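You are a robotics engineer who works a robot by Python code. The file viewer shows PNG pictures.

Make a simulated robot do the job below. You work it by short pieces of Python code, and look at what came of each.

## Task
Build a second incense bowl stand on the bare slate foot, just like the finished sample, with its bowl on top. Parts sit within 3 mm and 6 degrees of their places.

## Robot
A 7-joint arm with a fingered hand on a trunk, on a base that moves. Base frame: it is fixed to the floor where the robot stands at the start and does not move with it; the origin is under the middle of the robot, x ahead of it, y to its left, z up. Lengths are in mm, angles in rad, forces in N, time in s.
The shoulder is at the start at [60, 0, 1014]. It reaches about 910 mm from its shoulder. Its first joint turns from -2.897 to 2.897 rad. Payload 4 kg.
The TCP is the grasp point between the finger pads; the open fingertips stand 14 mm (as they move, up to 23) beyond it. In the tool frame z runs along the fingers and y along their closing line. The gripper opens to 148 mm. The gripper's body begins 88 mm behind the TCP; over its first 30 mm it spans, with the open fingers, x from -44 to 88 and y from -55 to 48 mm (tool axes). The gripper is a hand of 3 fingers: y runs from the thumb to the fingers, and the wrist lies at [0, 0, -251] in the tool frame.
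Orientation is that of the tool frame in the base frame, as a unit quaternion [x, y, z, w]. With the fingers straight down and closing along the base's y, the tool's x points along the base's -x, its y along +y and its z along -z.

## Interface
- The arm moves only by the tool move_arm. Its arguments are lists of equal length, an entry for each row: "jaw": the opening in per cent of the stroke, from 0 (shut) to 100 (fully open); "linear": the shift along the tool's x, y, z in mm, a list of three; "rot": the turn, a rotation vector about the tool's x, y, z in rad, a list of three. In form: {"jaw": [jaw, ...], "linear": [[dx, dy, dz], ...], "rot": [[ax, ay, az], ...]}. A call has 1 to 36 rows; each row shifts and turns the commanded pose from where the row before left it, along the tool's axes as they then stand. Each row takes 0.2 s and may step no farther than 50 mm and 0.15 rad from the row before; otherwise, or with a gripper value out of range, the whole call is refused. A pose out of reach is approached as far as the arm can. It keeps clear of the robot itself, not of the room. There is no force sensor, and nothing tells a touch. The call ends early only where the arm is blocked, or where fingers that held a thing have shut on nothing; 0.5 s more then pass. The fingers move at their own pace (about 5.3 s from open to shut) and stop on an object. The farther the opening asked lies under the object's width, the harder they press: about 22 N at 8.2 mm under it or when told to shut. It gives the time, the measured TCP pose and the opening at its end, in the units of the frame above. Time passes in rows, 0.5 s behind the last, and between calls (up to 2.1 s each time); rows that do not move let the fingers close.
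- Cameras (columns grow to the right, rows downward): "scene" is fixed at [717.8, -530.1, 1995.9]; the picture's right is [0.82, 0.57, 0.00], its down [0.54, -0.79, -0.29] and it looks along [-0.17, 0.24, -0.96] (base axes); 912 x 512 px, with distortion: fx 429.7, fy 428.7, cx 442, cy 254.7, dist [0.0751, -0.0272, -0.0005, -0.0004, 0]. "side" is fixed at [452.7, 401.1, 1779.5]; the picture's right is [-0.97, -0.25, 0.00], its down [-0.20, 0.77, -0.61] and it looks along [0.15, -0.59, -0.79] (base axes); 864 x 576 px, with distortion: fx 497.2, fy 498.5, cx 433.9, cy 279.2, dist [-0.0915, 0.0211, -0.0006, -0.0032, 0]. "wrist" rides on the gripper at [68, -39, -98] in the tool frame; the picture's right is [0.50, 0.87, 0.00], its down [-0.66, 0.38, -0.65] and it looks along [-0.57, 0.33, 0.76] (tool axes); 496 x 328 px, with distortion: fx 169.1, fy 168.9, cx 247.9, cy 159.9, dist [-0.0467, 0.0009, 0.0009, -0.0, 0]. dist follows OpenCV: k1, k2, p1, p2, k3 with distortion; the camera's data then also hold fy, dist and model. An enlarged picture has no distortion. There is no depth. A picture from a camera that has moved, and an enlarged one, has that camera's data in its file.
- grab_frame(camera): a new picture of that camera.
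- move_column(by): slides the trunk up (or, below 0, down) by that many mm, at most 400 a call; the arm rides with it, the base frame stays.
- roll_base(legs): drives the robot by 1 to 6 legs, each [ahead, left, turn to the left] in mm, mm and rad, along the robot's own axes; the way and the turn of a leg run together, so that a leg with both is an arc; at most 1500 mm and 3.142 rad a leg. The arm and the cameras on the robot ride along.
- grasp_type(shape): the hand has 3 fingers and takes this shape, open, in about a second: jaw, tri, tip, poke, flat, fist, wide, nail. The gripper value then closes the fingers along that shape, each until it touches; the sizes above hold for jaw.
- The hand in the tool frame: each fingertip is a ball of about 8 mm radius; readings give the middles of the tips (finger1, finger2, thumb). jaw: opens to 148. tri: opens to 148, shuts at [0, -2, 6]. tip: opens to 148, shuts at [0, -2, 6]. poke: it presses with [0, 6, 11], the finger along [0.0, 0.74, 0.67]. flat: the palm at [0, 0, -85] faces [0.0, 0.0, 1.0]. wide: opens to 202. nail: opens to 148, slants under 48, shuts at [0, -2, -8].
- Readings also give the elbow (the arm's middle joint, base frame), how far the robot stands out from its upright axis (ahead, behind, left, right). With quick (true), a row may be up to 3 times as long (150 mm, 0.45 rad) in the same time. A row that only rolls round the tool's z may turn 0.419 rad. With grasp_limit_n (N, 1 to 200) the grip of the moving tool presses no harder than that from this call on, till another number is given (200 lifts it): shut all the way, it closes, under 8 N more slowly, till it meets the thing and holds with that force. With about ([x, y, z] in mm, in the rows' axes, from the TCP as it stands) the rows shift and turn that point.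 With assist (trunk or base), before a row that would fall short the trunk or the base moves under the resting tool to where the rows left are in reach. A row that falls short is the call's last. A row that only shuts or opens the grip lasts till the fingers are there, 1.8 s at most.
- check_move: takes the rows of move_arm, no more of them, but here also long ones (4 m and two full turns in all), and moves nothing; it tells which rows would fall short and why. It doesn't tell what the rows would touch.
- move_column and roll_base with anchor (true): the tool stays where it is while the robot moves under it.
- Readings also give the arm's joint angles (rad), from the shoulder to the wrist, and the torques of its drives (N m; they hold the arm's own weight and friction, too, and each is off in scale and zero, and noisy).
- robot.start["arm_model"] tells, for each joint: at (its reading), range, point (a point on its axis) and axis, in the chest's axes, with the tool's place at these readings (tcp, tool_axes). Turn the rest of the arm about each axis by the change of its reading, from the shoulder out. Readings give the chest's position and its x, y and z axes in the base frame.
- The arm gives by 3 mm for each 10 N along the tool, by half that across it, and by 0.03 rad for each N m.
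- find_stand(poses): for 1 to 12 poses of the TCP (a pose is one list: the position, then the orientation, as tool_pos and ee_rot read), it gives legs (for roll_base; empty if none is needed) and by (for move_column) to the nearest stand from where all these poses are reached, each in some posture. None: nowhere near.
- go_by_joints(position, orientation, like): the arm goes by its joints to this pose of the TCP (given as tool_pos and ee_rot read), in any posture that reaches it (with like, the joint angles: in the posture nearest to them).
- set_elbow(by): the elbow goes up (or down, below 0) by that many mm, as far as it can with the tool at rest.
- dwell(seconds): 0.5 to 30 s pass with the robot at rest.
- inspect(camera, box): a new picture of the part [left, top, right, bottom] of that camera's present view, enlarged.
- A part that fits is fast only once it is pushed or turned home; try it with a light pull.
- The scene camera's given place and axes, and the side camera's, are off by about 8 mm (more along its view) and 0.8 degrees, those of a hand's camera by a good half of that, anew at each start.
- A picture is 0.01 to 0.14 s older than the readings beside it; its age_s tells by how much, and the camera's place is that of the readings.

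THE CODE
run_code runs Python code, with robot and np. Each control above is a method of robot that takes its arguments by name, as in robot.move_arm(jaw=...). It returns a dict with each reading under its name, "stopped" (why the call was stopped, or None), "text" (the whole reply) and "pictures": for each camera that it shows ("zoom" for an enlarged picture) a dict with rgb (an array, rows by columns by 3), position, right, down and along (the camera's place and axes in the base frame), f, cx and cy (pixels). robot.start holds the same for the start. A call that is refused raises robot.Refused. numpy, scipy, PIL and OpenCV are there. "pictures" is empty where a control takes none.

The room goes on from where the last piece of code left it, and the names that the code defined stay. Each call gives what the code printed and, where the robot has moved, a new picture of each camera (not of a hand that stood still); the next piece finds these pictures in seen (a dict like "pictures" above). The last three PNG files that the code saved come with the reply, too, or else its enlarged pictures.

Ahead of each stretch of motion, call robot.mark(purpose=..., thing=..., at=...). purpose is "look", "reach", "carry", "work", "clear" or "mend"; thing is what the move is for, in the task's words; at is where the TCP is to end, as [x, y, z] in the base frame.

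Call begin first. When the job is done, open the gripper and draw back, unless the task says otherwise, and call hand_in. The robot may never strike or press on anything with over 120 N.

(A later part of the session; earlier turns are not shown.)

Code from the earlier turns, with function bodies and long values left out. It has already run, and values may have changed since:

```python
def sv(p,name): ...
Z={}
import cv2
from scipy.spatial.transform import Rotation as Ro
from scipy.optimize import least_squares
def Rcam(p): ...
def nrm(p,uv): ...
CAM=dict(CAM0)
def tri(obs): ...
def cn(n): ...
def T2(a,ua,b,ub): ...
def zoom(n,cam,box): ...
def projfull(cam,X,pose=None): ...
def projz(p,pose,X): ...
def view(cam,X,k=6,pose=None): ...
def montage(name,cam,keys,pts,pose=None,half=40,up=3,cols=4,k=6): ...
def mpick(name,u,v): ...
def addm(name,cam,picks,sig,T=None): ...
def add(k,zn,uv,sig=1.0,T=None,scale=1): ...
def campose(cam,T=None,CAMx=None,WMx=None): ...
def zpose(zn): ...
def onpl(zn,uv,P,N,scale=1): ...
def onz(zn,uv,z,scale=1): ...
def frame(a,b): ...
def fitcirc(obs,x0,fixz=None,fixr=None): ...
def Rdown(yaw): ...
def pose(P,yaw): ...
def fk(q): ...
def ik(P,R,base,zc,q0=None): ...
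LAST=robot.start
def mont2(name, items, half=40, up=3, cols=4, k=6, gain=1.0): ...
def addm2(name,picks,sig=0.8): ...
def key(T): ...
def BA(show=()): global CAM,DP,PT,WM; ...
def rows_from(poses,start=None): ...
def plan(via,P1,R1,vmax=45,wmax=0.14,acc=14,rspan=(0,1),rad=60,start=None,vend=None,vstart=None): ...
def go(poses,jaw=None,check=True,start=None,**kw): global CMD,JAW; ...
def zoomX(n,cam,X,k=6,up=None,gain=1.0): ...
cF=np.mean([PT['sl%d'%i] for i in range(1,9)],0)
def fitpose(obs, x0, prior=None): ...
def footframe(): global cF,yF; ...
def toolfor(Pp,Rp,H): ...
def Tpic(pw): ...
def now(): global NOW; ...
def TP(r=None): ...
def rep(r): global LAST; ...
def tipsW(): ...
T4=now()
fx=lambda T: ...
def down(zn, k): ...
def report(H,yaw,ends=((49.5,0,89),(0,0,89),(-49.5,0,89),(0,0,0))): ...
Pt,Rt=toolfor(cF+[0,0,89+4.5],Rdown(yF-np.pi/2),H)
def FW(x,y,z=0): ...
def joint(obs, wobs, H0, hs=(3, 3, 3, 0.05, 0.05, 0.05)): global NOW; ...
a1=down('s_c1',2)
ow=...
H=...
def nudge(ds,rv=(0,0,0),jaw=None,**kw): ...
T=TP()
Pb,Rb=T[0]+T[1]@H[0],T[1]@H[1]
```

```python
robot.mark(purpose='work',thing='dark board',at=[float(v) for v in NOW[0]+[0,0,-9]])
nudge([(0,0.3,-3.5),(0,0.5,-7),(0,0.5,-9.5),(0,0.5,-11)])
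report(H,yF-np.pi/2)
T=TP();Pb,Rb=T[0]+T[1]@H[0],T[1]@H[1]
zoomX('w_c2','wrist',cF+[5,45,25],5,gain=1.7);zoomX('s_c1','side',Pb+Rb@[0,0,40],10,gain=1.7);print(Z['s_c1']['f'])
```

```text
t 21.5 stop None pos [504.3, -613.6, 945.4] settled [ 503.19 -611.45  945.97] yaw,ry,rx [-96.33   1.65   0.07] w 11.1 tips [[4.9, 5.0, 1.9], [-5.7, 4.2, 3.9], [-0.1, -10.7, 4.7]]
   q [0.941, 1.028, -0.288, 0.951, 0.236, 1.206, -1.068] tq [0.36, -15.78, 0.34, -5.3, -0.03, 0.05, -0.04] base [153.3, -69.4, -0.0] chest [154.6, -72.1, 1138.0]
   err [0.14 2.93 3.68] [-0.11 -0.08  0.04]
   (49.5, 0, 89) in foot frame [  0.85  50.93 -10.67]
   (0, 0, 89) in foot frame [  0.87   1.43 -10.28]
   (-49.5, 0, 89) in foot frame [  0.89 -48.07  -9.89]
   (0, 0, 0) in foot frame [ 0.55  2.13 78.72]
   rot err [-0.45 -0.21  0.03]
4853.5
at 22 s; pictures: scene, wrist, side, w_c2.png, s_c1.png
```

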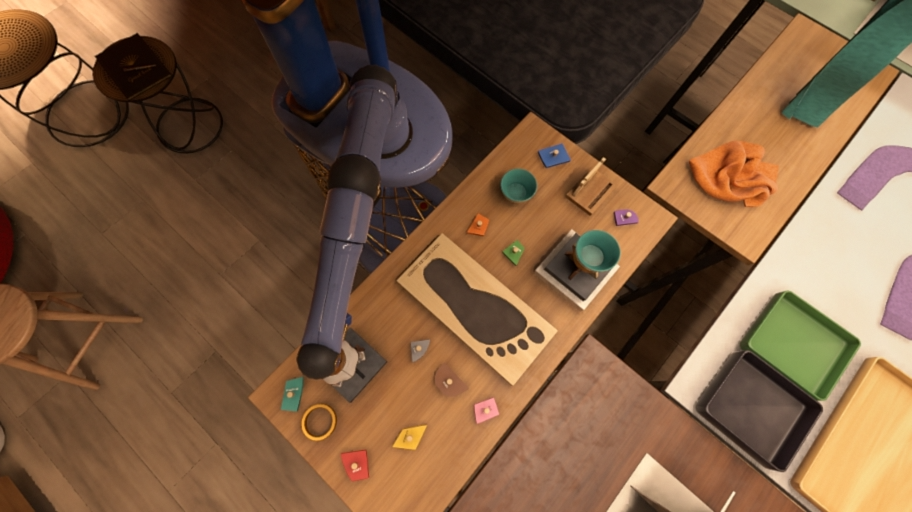

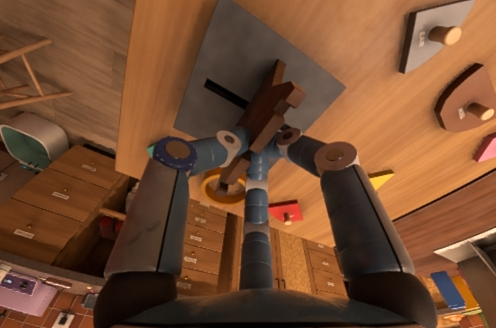

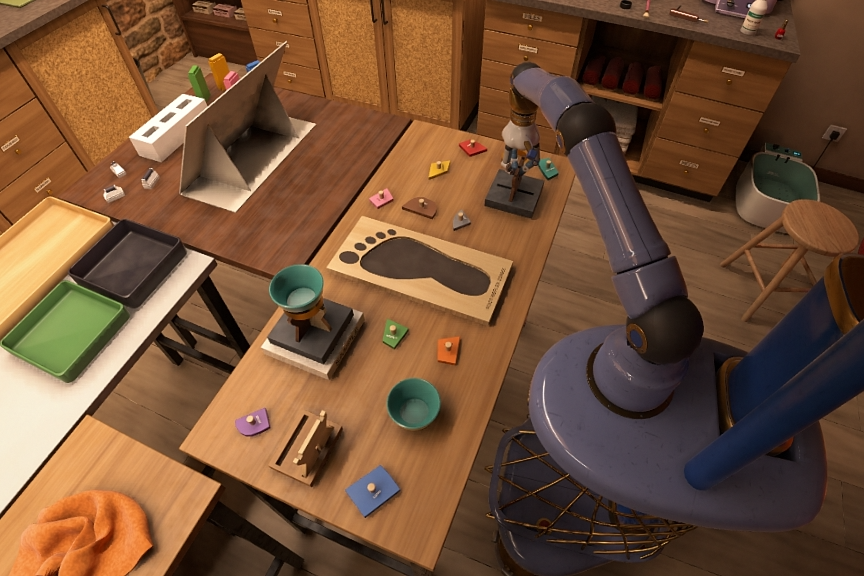

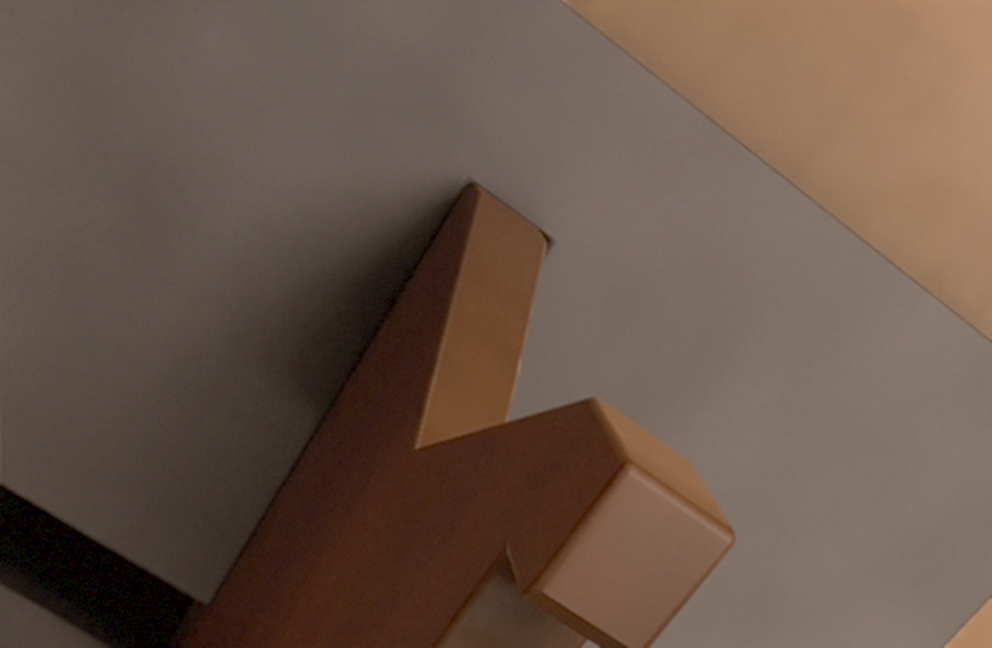

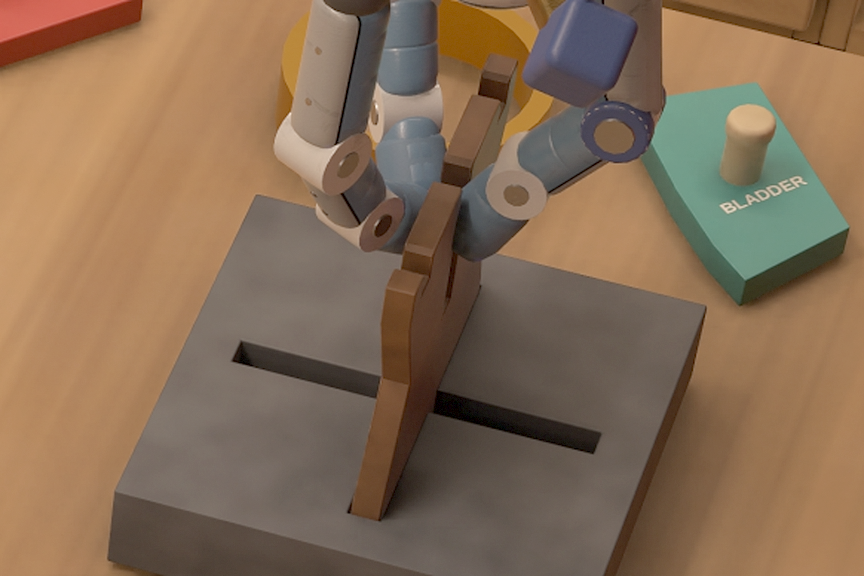

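```python
ow=[('w_c2',2,(36,-4,41),(415,448)),('w_c2',2,(49.5,-4,10.6),(593,398)),('w_c2',2,(49.5,-4,75),(477,191)),('w_c2',2,(49.5,4,75),(547,242)),
 ('s_c1',1,(36,-4,41),(409,383)),('s_c1',1,(36,4,41),(381,378)),('s_c1',1,(45.5,0,0),(403,282)),('s_c1',1,(-45.5,0,0),(499,68))]
H=joint(ow,[('w_c2',2,PT['sl5'],(471,178)),('w_c2',2,PT['sl6'],(554,239)),('w_c2',2,FW(-4.7,4.7),(205,603))],H,hs=(.5,.5,.5,.005,.005,.005));report(H,yF-np.pi/2)
zoomX('s_d','side',[825,-50,940],7,gain=1.5);zoomX('c_d','scene',[835,-85,945],8,gain=1.5);
```

```text
tool [ 502.43 -612.63  944.82] corr [-1.31 -0.1  -0.87] in hand [ 0.61 -4.02 -9.88] [-1.66 -0.02  0.6 ]
  res [ 0.14 -1.18 -0.18  0.21 -0.44 -0.    0.12  0.62  0.15  1.18 -1.4  -1.37  0.69  0.54 -0.33 -0.73 -0.8  -0.07 -0.9  -0.59  2.25  0.84]
   (49.5, 0, 89) in foot frame [ -0.09  50.04 -11.37]
   (0, 0, 89) in foot frame [ -0.17   0.54 -11.25]
   (-49.5, 0, 89) in foot frame [ -0.25 -48.96 -11.13]
   (0, 0, 0) in foot frame [-0.17  0.76 77.75]
   rot err [-0.14 -0.   -0.09]
at 22 s; pictures: s_d.png, c_d.png
```

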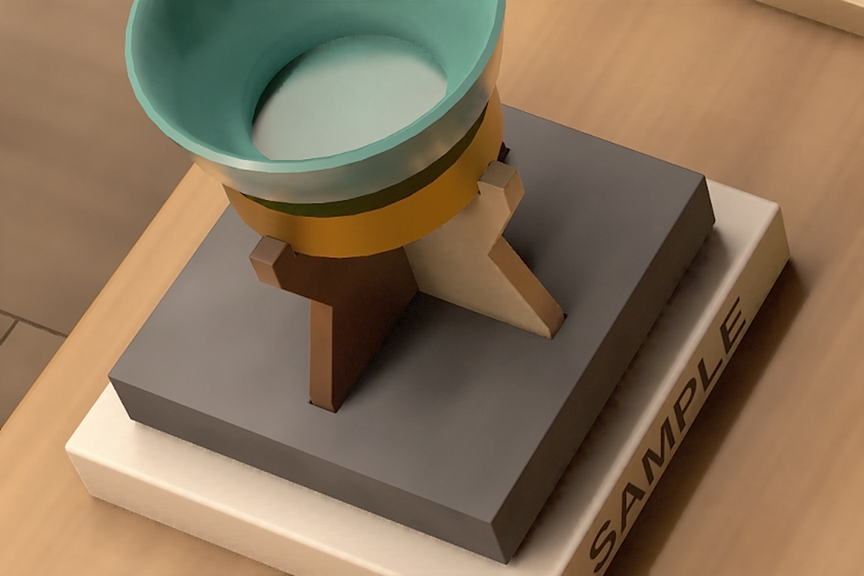

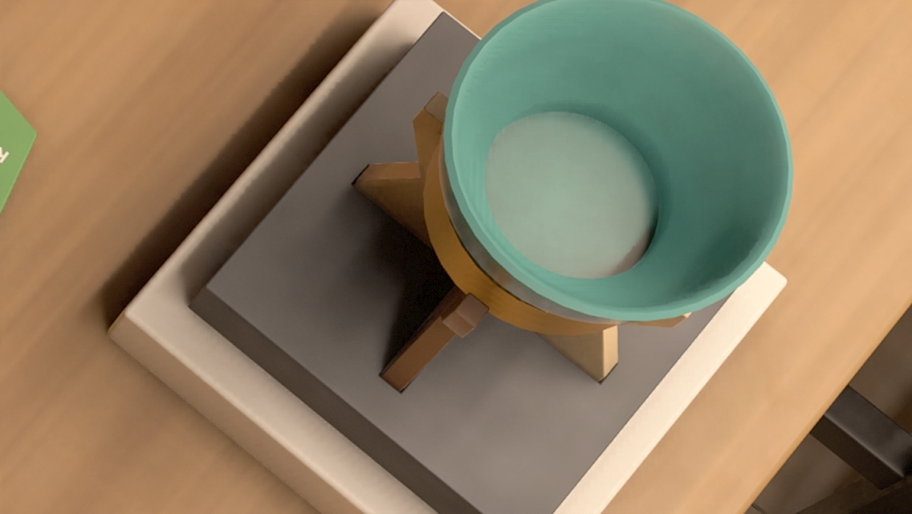

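```python
A_=T2('s_d',(705,176),'c_d',(204,287));B_=T2('s_d',(491,524),'c_d',(444,12));E_=T2('s_d',(497,176),'c_d',(438,104));W_=T2('s_d',(501,235),'c_d',(420,178))
print(A_,B_,E_,W_);zS=(A_[0][2]+B_[0][2])/2;print('ear',E_[0][2]-zS,'waist',W_[0][2]-zS)
x,_=fitcirc([('c_sample',1,[(437,175),(538,77),(661,192),(560,289)]),('s_sample',1,[(246,163),(380,59),(471,135),(340,240)])],[830,-50,1000,50]);print('rim',x,x[2]-zS);cS=x
for uv in [(300,215),(380,206),(450,165)]:
    s=least_squares(lambda z:np.linalg.norm(onz('s_d',uv,z[0])[:2]-cS[:2])-39.8,[995.]);print('ring top',s.x-zS)
ringO=fitcirc([('c_ring',1,[(271,272),(465,70),(627,245),(432,450)]),('s_ring',1,[(240,255),(420,147),(636,288),(452,399)])],[510,-760,874,40]);print(ringO)
cL,uL,nL=frame(PT['eL1'],PT['eL2']);print(cL,np.degrees(np.arctan2(nL[1],nL[0])))
```

```text
(array([ 775.1 , -125.54,  907.02]), [0.0035745484880032497, 0.0035745484880997744]) (array([792.64,   3.18, 907.24]), [0.3284008434352975, 0.32840084343542814]) (array([801.57, -63.03, 986.5 ]), [0.6036369273546206, 0.6036369273545439]) (array([811.82, -68.79, 944.02]), [0.09088582326068008, 0.09088582326090748])
ear 79.36904478238773 waist 36.893022824359036
rim [ 847.77  -69.43 1035.69   51.2 ] 128.55904352789253
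ring top [92.4]
ring top [92.69]
ring top [92.28]
(array([ 519.78, -760.92,  869.18,   39.96]), 0.1)
[740.4  166.74 946.14] -7.592482151789101
at 22 s; pictures: none, as the robot has not moved
```

```python
robot.mark(purpose='work',thing='dark board',at=[float(v) for v in NOW[0]])
nudge([(0,-0.3,-2),(0,-0.5,-4)])
```

```text
t 22.1 stop None pos [504.4, -613.6, 944.9] settled [ 503.14 -612.73  944.78] yaw,ry,rx [-96.33   1.68  -0.04] w 11.6 tips [[4.9, 5.0, 1.9], [-5.0, 5.7, 3.0], [0.3, -11.1, 4.3]]
   q [0.941, 1.03, -0.288, 0.949, 0.236, 1.204, -1.068] tq [-0.09, -12.25, 0.66, -3.0, -0.02, -0.1, -0.03] base [153.3, -69.4, -0.0] chest [154.4, -71.6, 1138.1]
   err [0.76 0.4  3.97] [-0.11  0.02 -0.05]
at 22 s; pictures: scene, wrist, side
```

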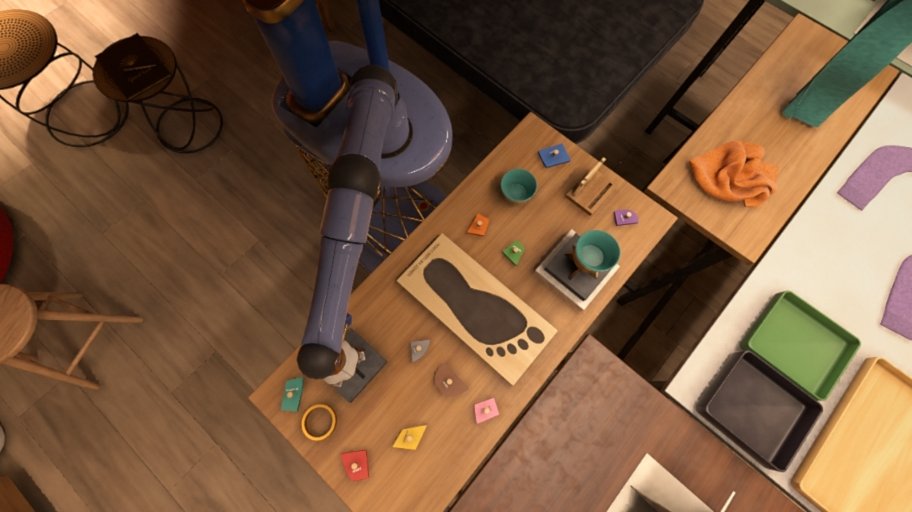

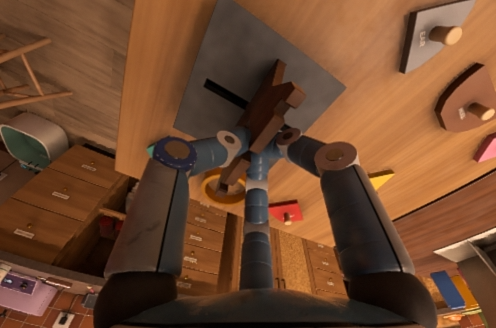

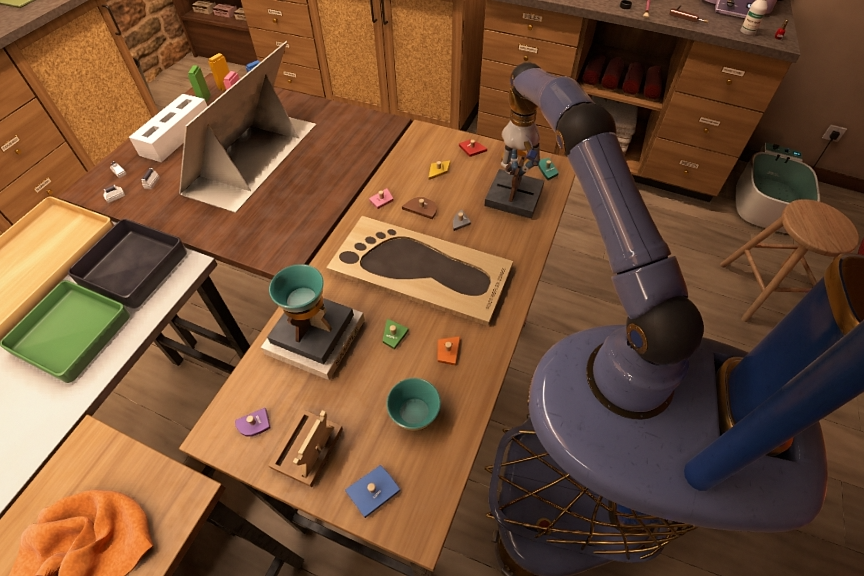

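```python
for nm,s,w in [('f1 distal',(334,320),(594,372)),('f1 mid',(284,225),(772,443)),('th distal',(528,276),(375,386)),('th mid',(672,186),(179,425))]:
    X,e=tri([(CAM['side'],nrm(Z['s_c2'],s)),(zpose('w_c1'),nrm(Z['w_c1'],(np.array(w)+.5)/2-.5))]);x=T4[1].T@(X-T4[0]);print(nm,x,e)
    if nm[0]=='f': print('    radial',x[0]*.866+x[1]*.5,'lateral',-x[0]*.5+x[1]*.866)
```

```text
f1 distal [25.96  7.51 -9.67] [0.15402784502000513, 0.15402784502004932]
    radial 26.231210646130123 lateral -6.476826613930854
f1 mid [ 41.09  15.09 -38.9 ] [0.17733650500135742, 0.1773365050013637]
    radial 43.12801774171871 lateral -7.47966131583504
th distal [  9.06 -22.52 -14.38] [0.20871917441243998, 0.20871917441234297]
th mid [ 10.05 -44.84 -39.69] [0.02895850740577374, 0.02895850740565976]
at 22 s; pictures: none, as the robot has not moved
```

```python
OFF=np.array([-1.0,0.3,-0.3])
_now_cam=now
def now():
    global NOW; Tc=Tpic(robot.grab_frame(camera='wrist')['pictures']['wrist']); NOW=(TP(LAST)[0]+OFF,Tc[1]); return NOW
now()
robot.mark(purpose='clear',thing='dark board',at=[float(v) for v in NOW[0]+[0,0,55]])
nudge([(0,0,3),(0,0,5.5),(0,0,5.5)],jaw=[0,10,28])
zoomX('w_c1','wrist',TP()[0]+[0,10,-20],2.0,gain=1.6)
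TILT=Ro.from_rotvec([0,np.radians(25),0]).as_matrix()
yL=np.arctan2(nL[1],nL[0])-np.pi/2;RbL=Rdown(yL);RgL=RbL@TILT
gL=cL+RbL@[-29,3.5,13]-RgL@[0,0,3.5];print(gL,RgL[:,2])
P,R=NOW
ps=plan([P+[0,0,70],[gL[0]-8,gL[1]-35,1020]],gL+[0,0,42],RgL,rad=50,rspan=(0.1,0.9))
c=robot.check_move(jaw=[28.]*len(ps),linear=rows_from(ps)[0],rot=rows_from(ps)[1]);print(len(ps),c['text']);print(np.array([p for p,_ in ps])[:5])
```

```text
t 23.4 stop None pos [503.7, -614.4, 944.0] settled [ 502.7 -614.1  943.7] yaw,ry,rx [-96.3    1.78   0.15] w 42.9 tips [[25.1, 15.4, 6.4], [-25.1, 14.2, 5.3], [-0.1, -29.9, 5.9]]
   q [0.944, 1.033, -0.286, 0.941, 0.234, 1.211, -1.068] tq [-0.11, -19.41, -0.24, -6.57, -0.1, 0.04, -0.02] base [153.3, -69.4, -0.0] chest [154.8, -72.3, 1137.9]
   err [-0.7 -0.8 -6.4] [0.19 0.1  0.03]
[739.84 136.07 936.31] [ 0.06  0.42 -0.91]
22 every row is in reach
fingertips at the last pose, as now bent (base frame): [[762.0, 160.0, 984.0], [756.0, 115.0, 963.0], [715.0, 143.0, 974.0]]
[[ 502.7  -614.1   957.2 ]
 [ 502.81 -613.75  984.17]
 [ 510.84 -588.71 1011.36]
 [ 524.   -547.61 1014.29]
 [ 537.24 -506.29 1014.65]]
at 24 s; pictures: scene, wrist, side, w_c1.png
```

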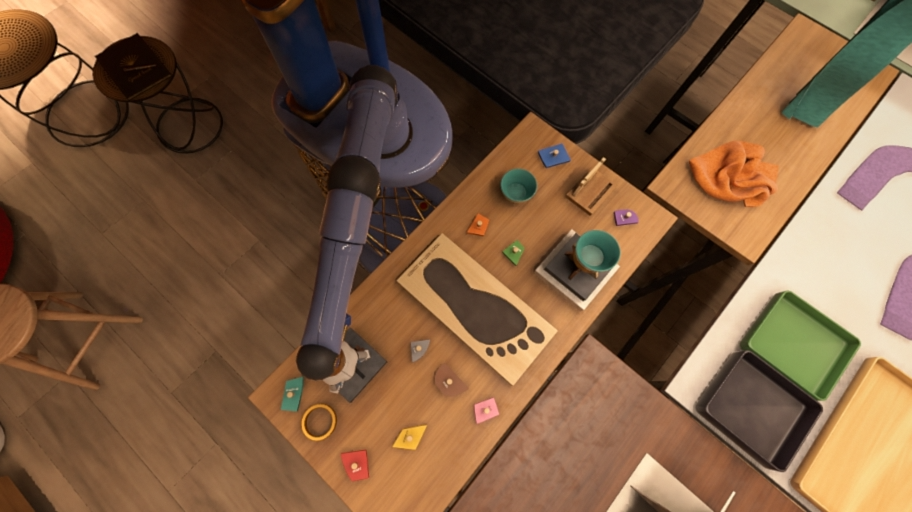

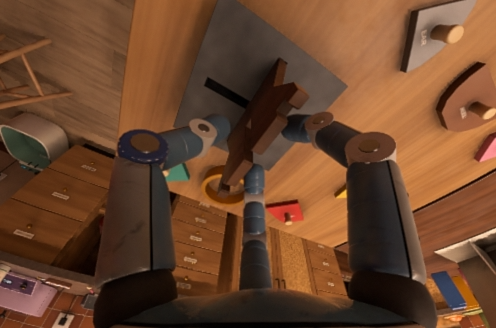

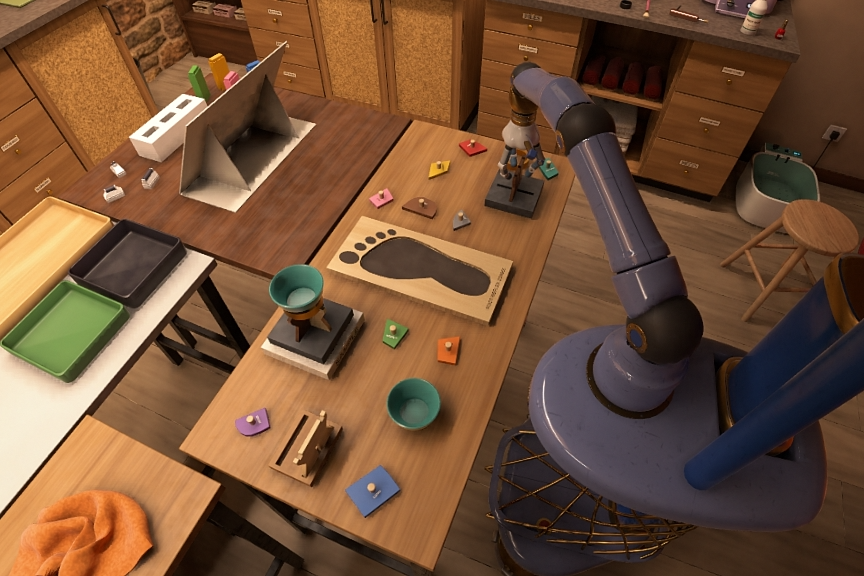

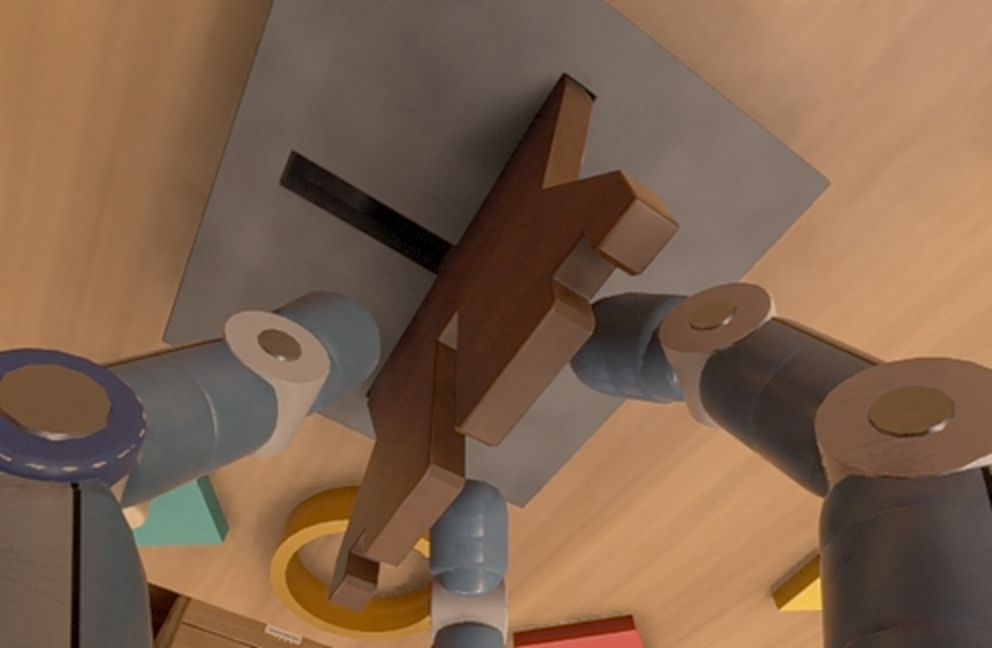

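```python
robot.mark(purpose='reach',thing='light board',at=[float(v) for v in gL])
go(ps,jaw=28,check=False)
zoomX('w_d1','wrist',cL+[0,0,-20],2.2,gain=1.2)
for k in ['eL1','eL2','rkA','rkB','rkC','rkD']: print(k,2*projz(Z['w_d1'],zpose('w_d1'),PT[k])+.5)
zoomX('s_e','side',cF+[0,0,40],9,gain=1.6);zoomX('c_e','scene',cF+[0,0,40],8,gain=1.6);
```

```text
t 28.6 stop None pos [743.4, 136.6, 979.7] settled [742.4 136.9 979.4] yaw,ry,rx [-97.06  -3.18  24.49] w 42.3 tips [[25.1, 15.4, 6.4], [-25.1, 14.7, 6.1], [-0.1, -29.9, 5.9]]
   q [-0.18, 0.702, 0.03, 1.517, 0.529, 0.848, -0.002] tq [0.43, -16.17, 2.07, -6.29, 0.36, -0.02, -0.04] base [153.3, -69.4, -0.0] chest [154.7, -72.1, 1138.1]
   err [2.56 0.83 1.09] [-0.31  0.09 -0.15]
eL1 [418.93 535.61]
eL2 [626.36 118.31]
rkA [326.33 480.8 ]
rkB [559.72 583.02]
rkC [497.33 106.99]
rkD [733.18 269.35]
at 29 s; pictures: scene, wrist, side, w_d1.png, s_e.png, c_e.png
```

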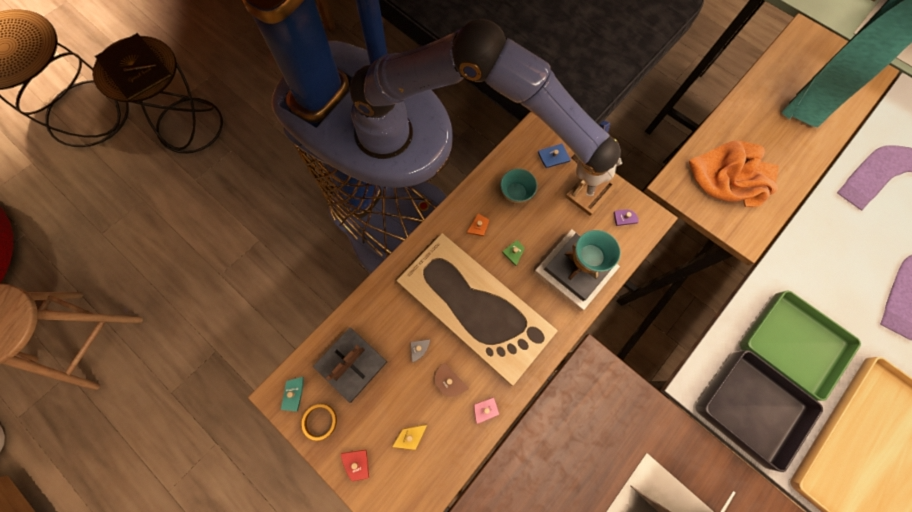

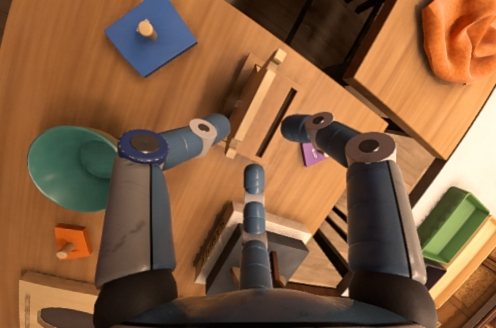

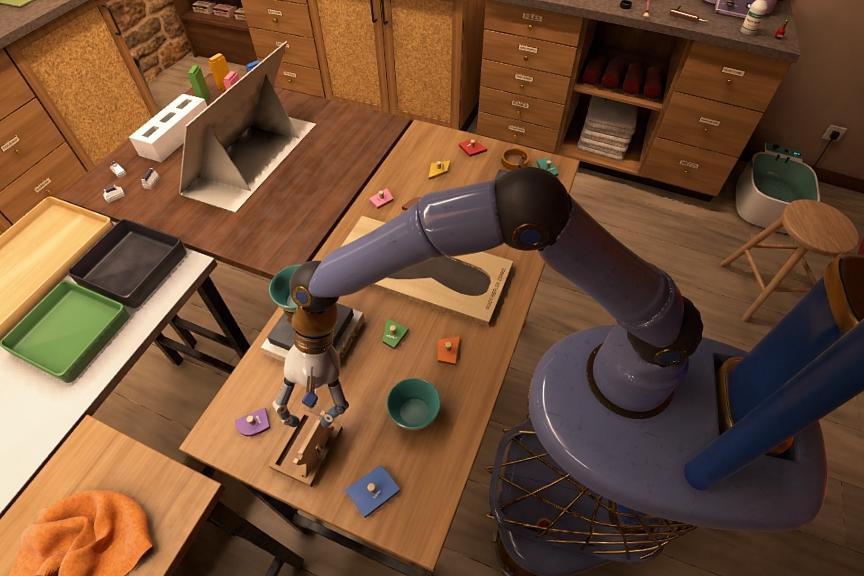

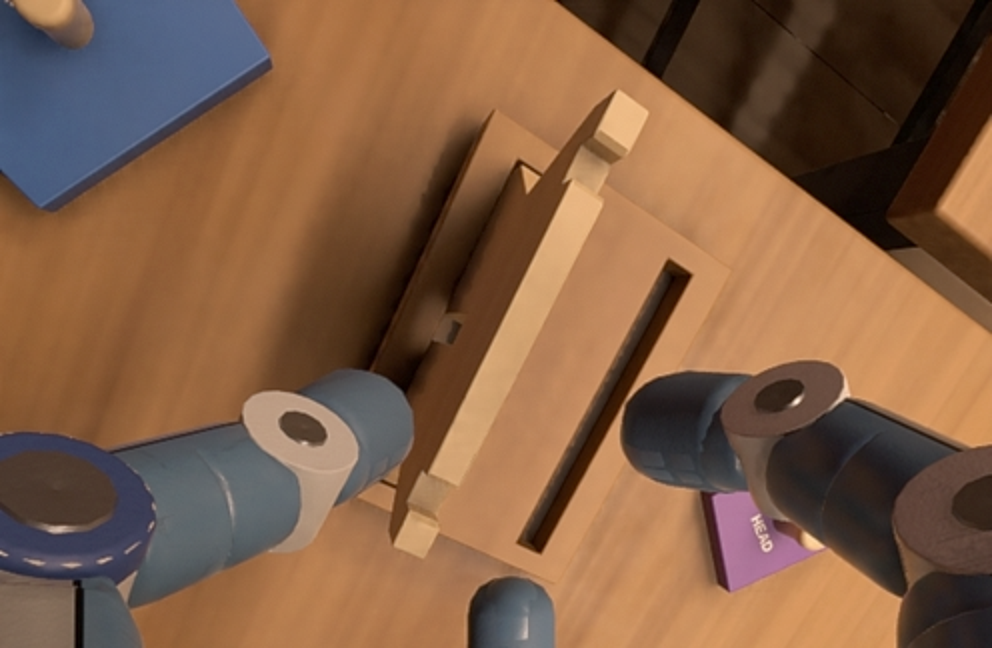

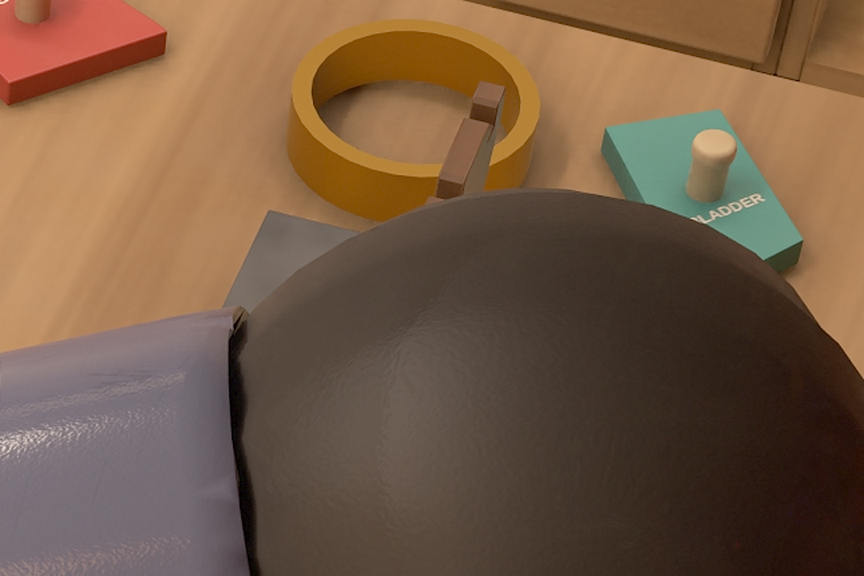

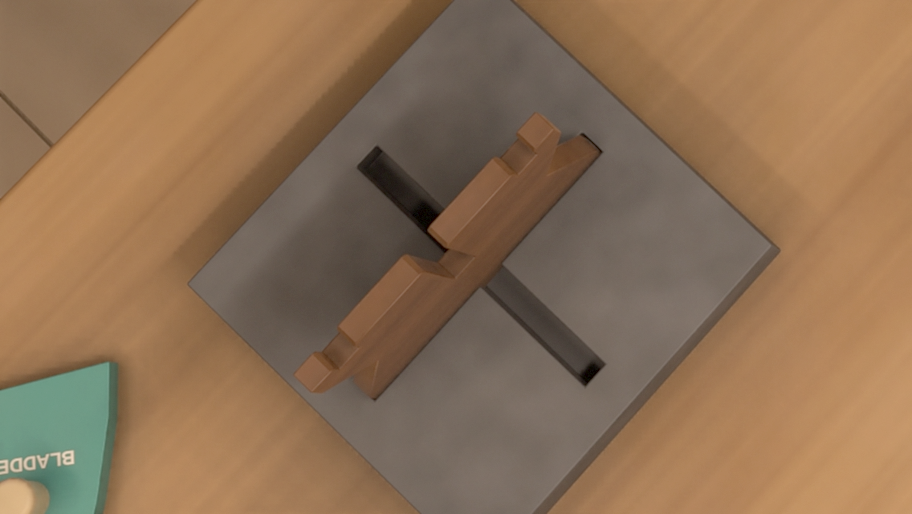

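```python
Q=Ro.from_euler('z',-yF).as_matrix()
print('dark ears',[Q@(onz('c_e',uv,cF[2]+78)-cF) for uv in [(536,130),(314,373)]],'foot',Q@(onz('c_e',(188,284),cF[2])-PT['ftB']),Q@(onz('c_e',(586,386),cF[2])-PT['sl8']))
joint([],[('w_d1',2,PT['eL1'],(415,537)),('w_d1',2,PT['eL2'],(621,122)),('w_d1',2,PT['rkC'],(494,108)),('w_d1',2,PT['rkD'],(730,269))],H)
ps=plan([gL+[0,0,26]],gL-[0,0,0.7],RgL,acc=10)
go(ps,jaw=28,check=False)
zoomX('w_d1','wrist',cL+[0,0,-20],2.2,gain=1.2)
for k in ['eL1','eL2','rkA','rkB','rkC','rkD']: print(k,2*projz(Z['w_d1'],zpose('w_d1'),PT[k])+.5)
```

```text
dark ears [array([-0.41, 45.82, 78.  ]), array([ -0.07, -46.03,  78.  ])] foot [ 0.05 -0.17 -0.01] [-0.18  0.18  0.01]
tool [743.05 137.48 979.82] corr [0.15 0.73 0.27] in hand [ 0.61 -4.02 -9.88] [-1.66 -0.02  0.6 ]
  res [ 0.04 -0.17  0.17 -0.73  0.06  0.23  0.02  0.68]
t 29.8 stop None pos [739.7, 134.0, 934.8] settled [738.7 134.3 934.5] yaw,ry,rx [-96.92  -3.39  25.16] w 42.3 tips [[25.1, 15.4, 6.4], [-25.1, 14.7, 6.1], [-0.1, -29.9, 5.9]]
   q [-0.147, 0.766, 0.066, 1.559, 0.565, 0.752, -0.08] tq [0.22, -16.24, 2.3, -5.81, 0.33, -0.01, -0.04] base [153.3, -69.4, -0.0] chest [154.9, -72.1, 1138.0]
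   err [-1.14 -1.77 -1.11] [ 0.35 -0.16 -0.11]
eL1 [391.66 607.15]
eL2 [696.09  28.16]
rkA [254.64 515.69]
rkB [529.06 631.85]
rkC [468.97  56.07]
rkD [742.95 259.86]
at 30 s; pictures: scene, wrist, side, w_d1.png
```

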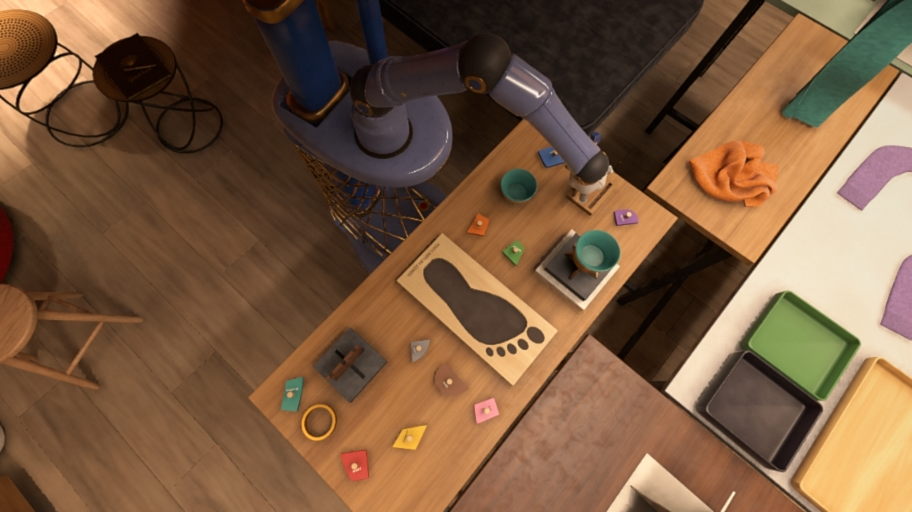

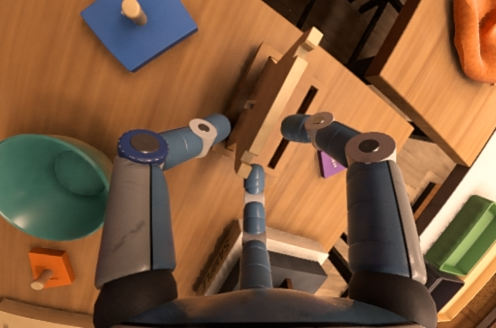

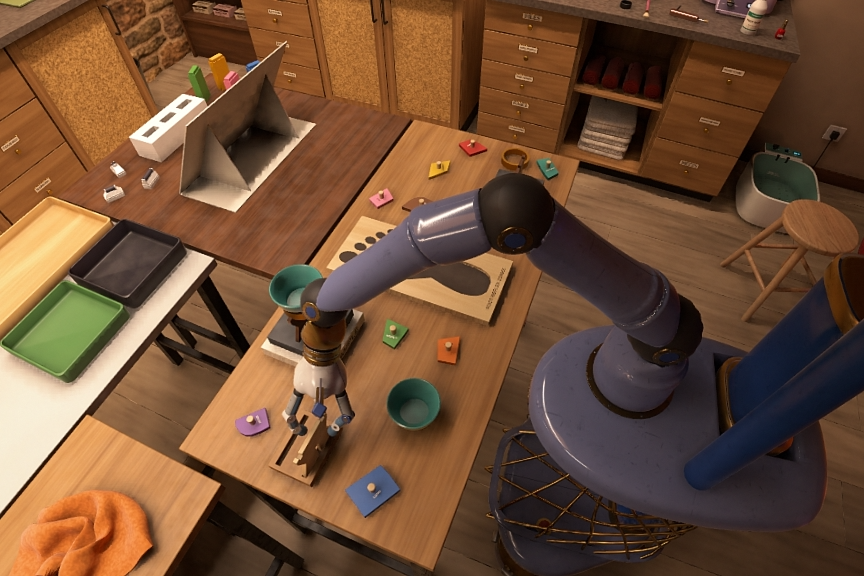

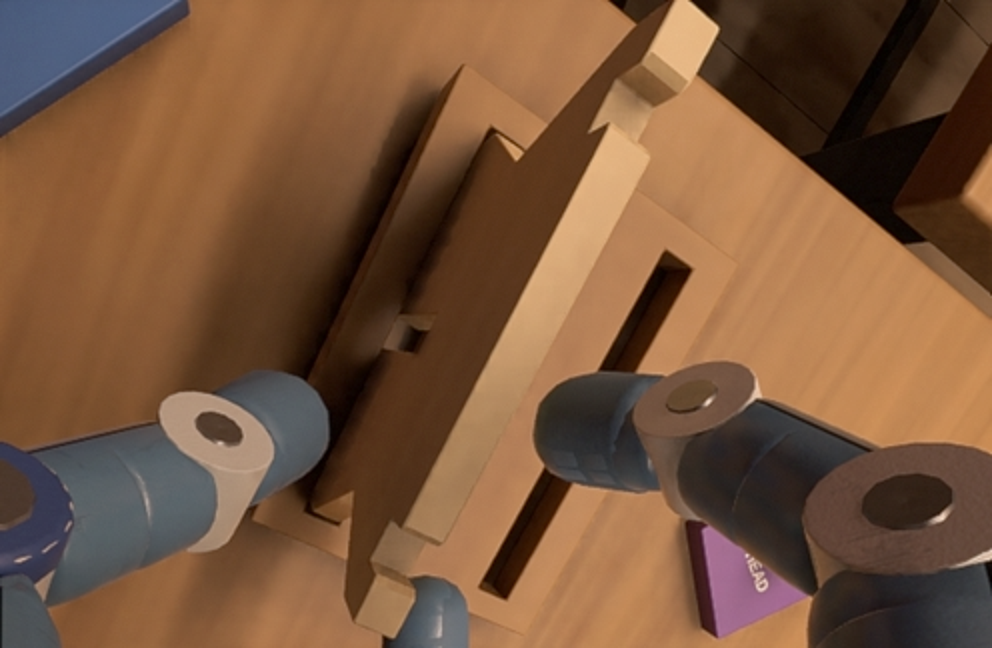

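```python
joint([],[('w_d1',2,PT['eL1'],(386,607)),('w_d1',2,PT['eL2'],(683,39)),('w_d1',2,PT['rkC'],(464,63)),('w_d1',2,PT['rkD'],(737,263)),('w_d1',2,PT['rkA'],(251,518))],H)
print(RbL.T@(NOW[0]-gL))
P,R=NOW
go([(P,R)],jaw=0,check=False)
zoomX('w_d1','wrist',cL+[0,0,-20],2.0,gain=1.2)
for k in ['eL1','eL2','rkA','rkB','rkC','rkD']: print(k,2*projz(Z['w_d1'],zpose('w_d1'),PT[k])+.5)
zoomX('s_a','side',TP()[0]+[0,0,-20],6,gain=1.2);
```

```text
tool [739.17 135.25 935.93] corr [-0.03  1.1   1.28] in hand [ 0.61 -4.02 -9.88] [-1.66 -0.02  0.6 ]
  res [-0.29  0.66  0.49 -0.4  -0.11 -0.5  -0.26  0.15  0.41 -0.37]
[-0.9  -0.56  0.38]
t 32.1 stop None pos [739.5, 134.2, 934.7] settled [738.5 134.5 934.4] yaw,ry,rx [-96.93  -3.32  25.17] w 9.0 tips [[5.9, 5.9, 3.0], [-5.0, 6.6, 3.9], [0.3, -12.5, 5.5]]
   q [-0.147, 0.766, 0.066, 1.559, 0.565, 0.754, -0.079] tq [0.09, -16.4, 1.92, -6.54, 0.28, -0.05, 0.02] base [153.3, -69.4, -0.0] chest [154.9, -72.1, 1138.0]
   err [-0.67 -0.75 -1.53] [-0.02  0.06  0.02]
eL1 [399.81 582.24]
eL2 [674.12  61.56]
rkA [276.53 499.44]
rkB [523.44 604.05]
rkC [469.64  86.13]
rkD [716.2  269.36]
at 32 s; pictures: scene, wrist, side, w_d1.png, s_a.png
```

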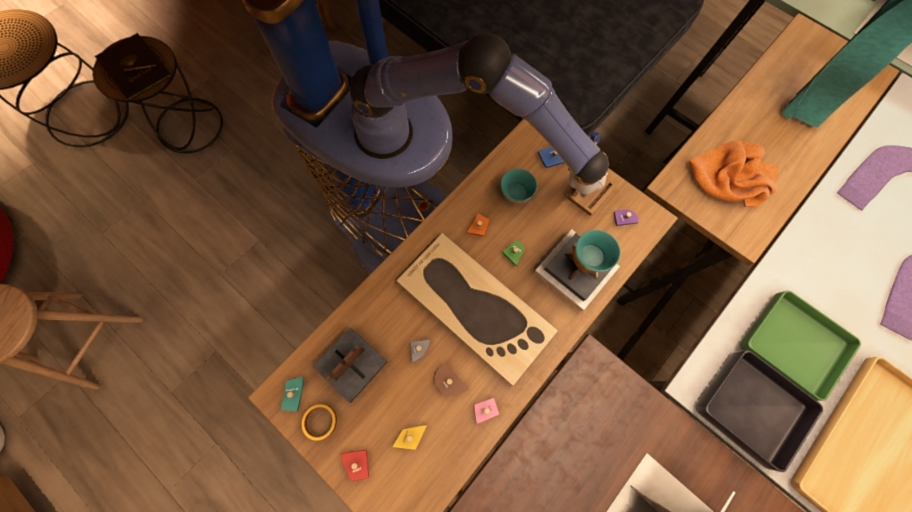

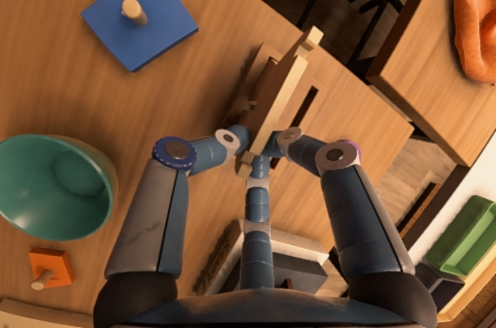

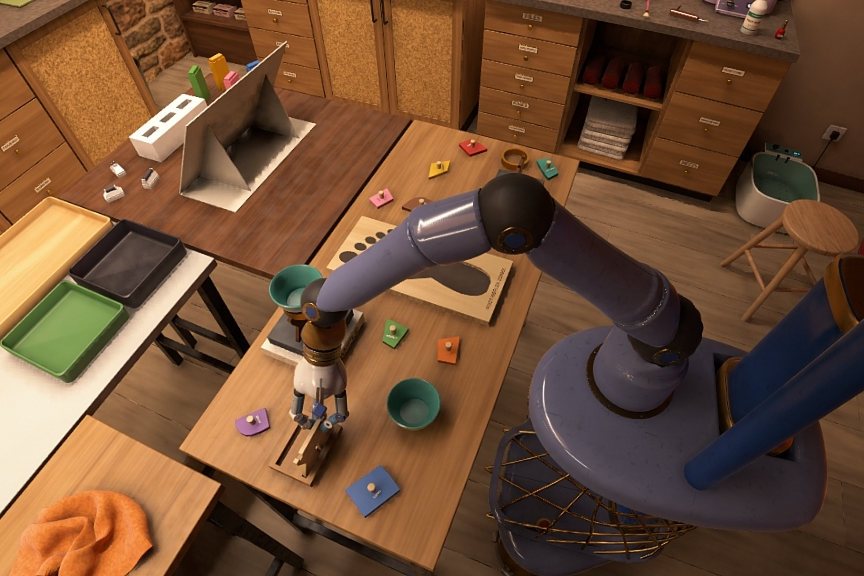

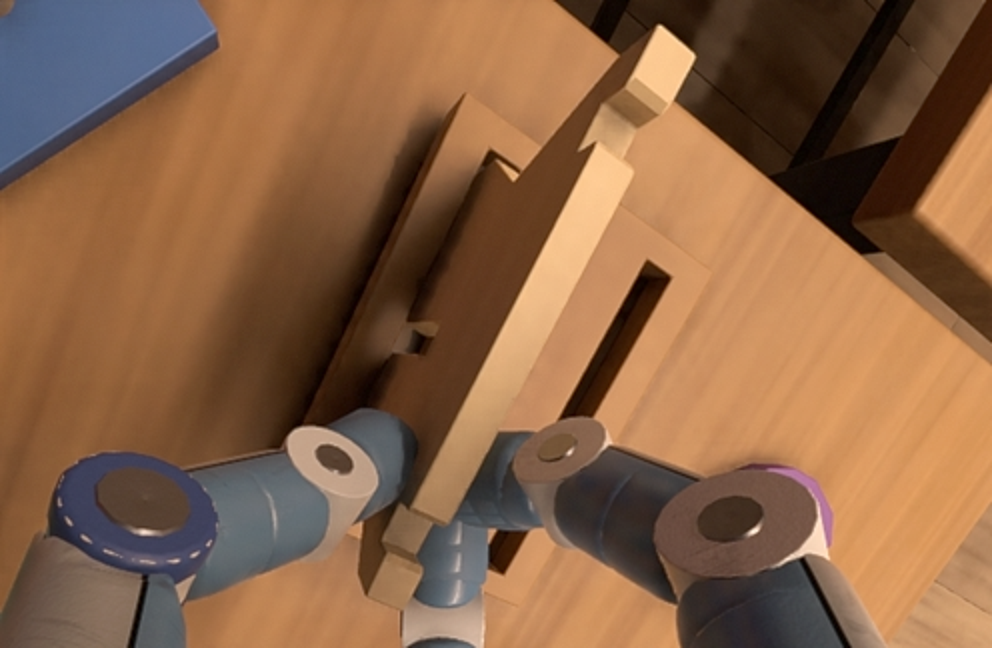

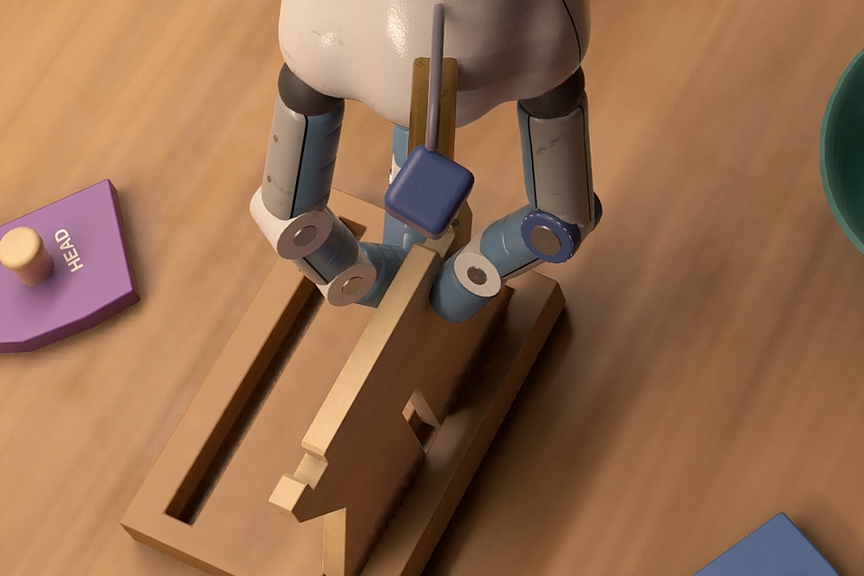

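```python
robot.mark(purpose='carry',thing='light board',at=[float(v) for v in FW(-31,-3.5,68)])
P,R=NOW
go([(P+[0,0,z],R) for z in (4,9,16,26,38)],check=False)
H=(R.T@(cL-P),R.T@RbL)
def board(): return NOW[0]+NOW[1]@H[0],NOW[1]@H[1]
Pb,Rb=board()
zoomX('w_e1','wrist',Pb+[0,0,-20],2.0,gain=1.2);zoomX('s_a','side',Pb+[0,0,-35],7,gain=1.3);zoomX('c_a','scene',Pb+[0,0,-35],7,gain=1.3);
```

```text
t 33.6 stop None pos [740.3, 136.1, 973.0] settled [739.3 136.4 972.7] yaw,ry,rx [-96.91  -3.33  25.24] w 8.5 tips [[6.0, 5.8, 3.4], [-5.1, 5.2, 4.0], [-0.6, -13.1, 5.6]]
   q [-0.159, 0.702, 0.049, 1.543, 0.541, 0.824, -0.028] tq [0.08, -15.72, 2.19, -6.71, 0.35, 0.14, -0.04] base [153.3, -69.4, -0.0] chest [155.0, -72.1, 1138.0]
   err [0.8 1.9 0.3] [ 0.07 -0.02  0.01]
at 34 s; pictures: scene, wrist, side, w_e1.png, s_a.png, c_a.png
```

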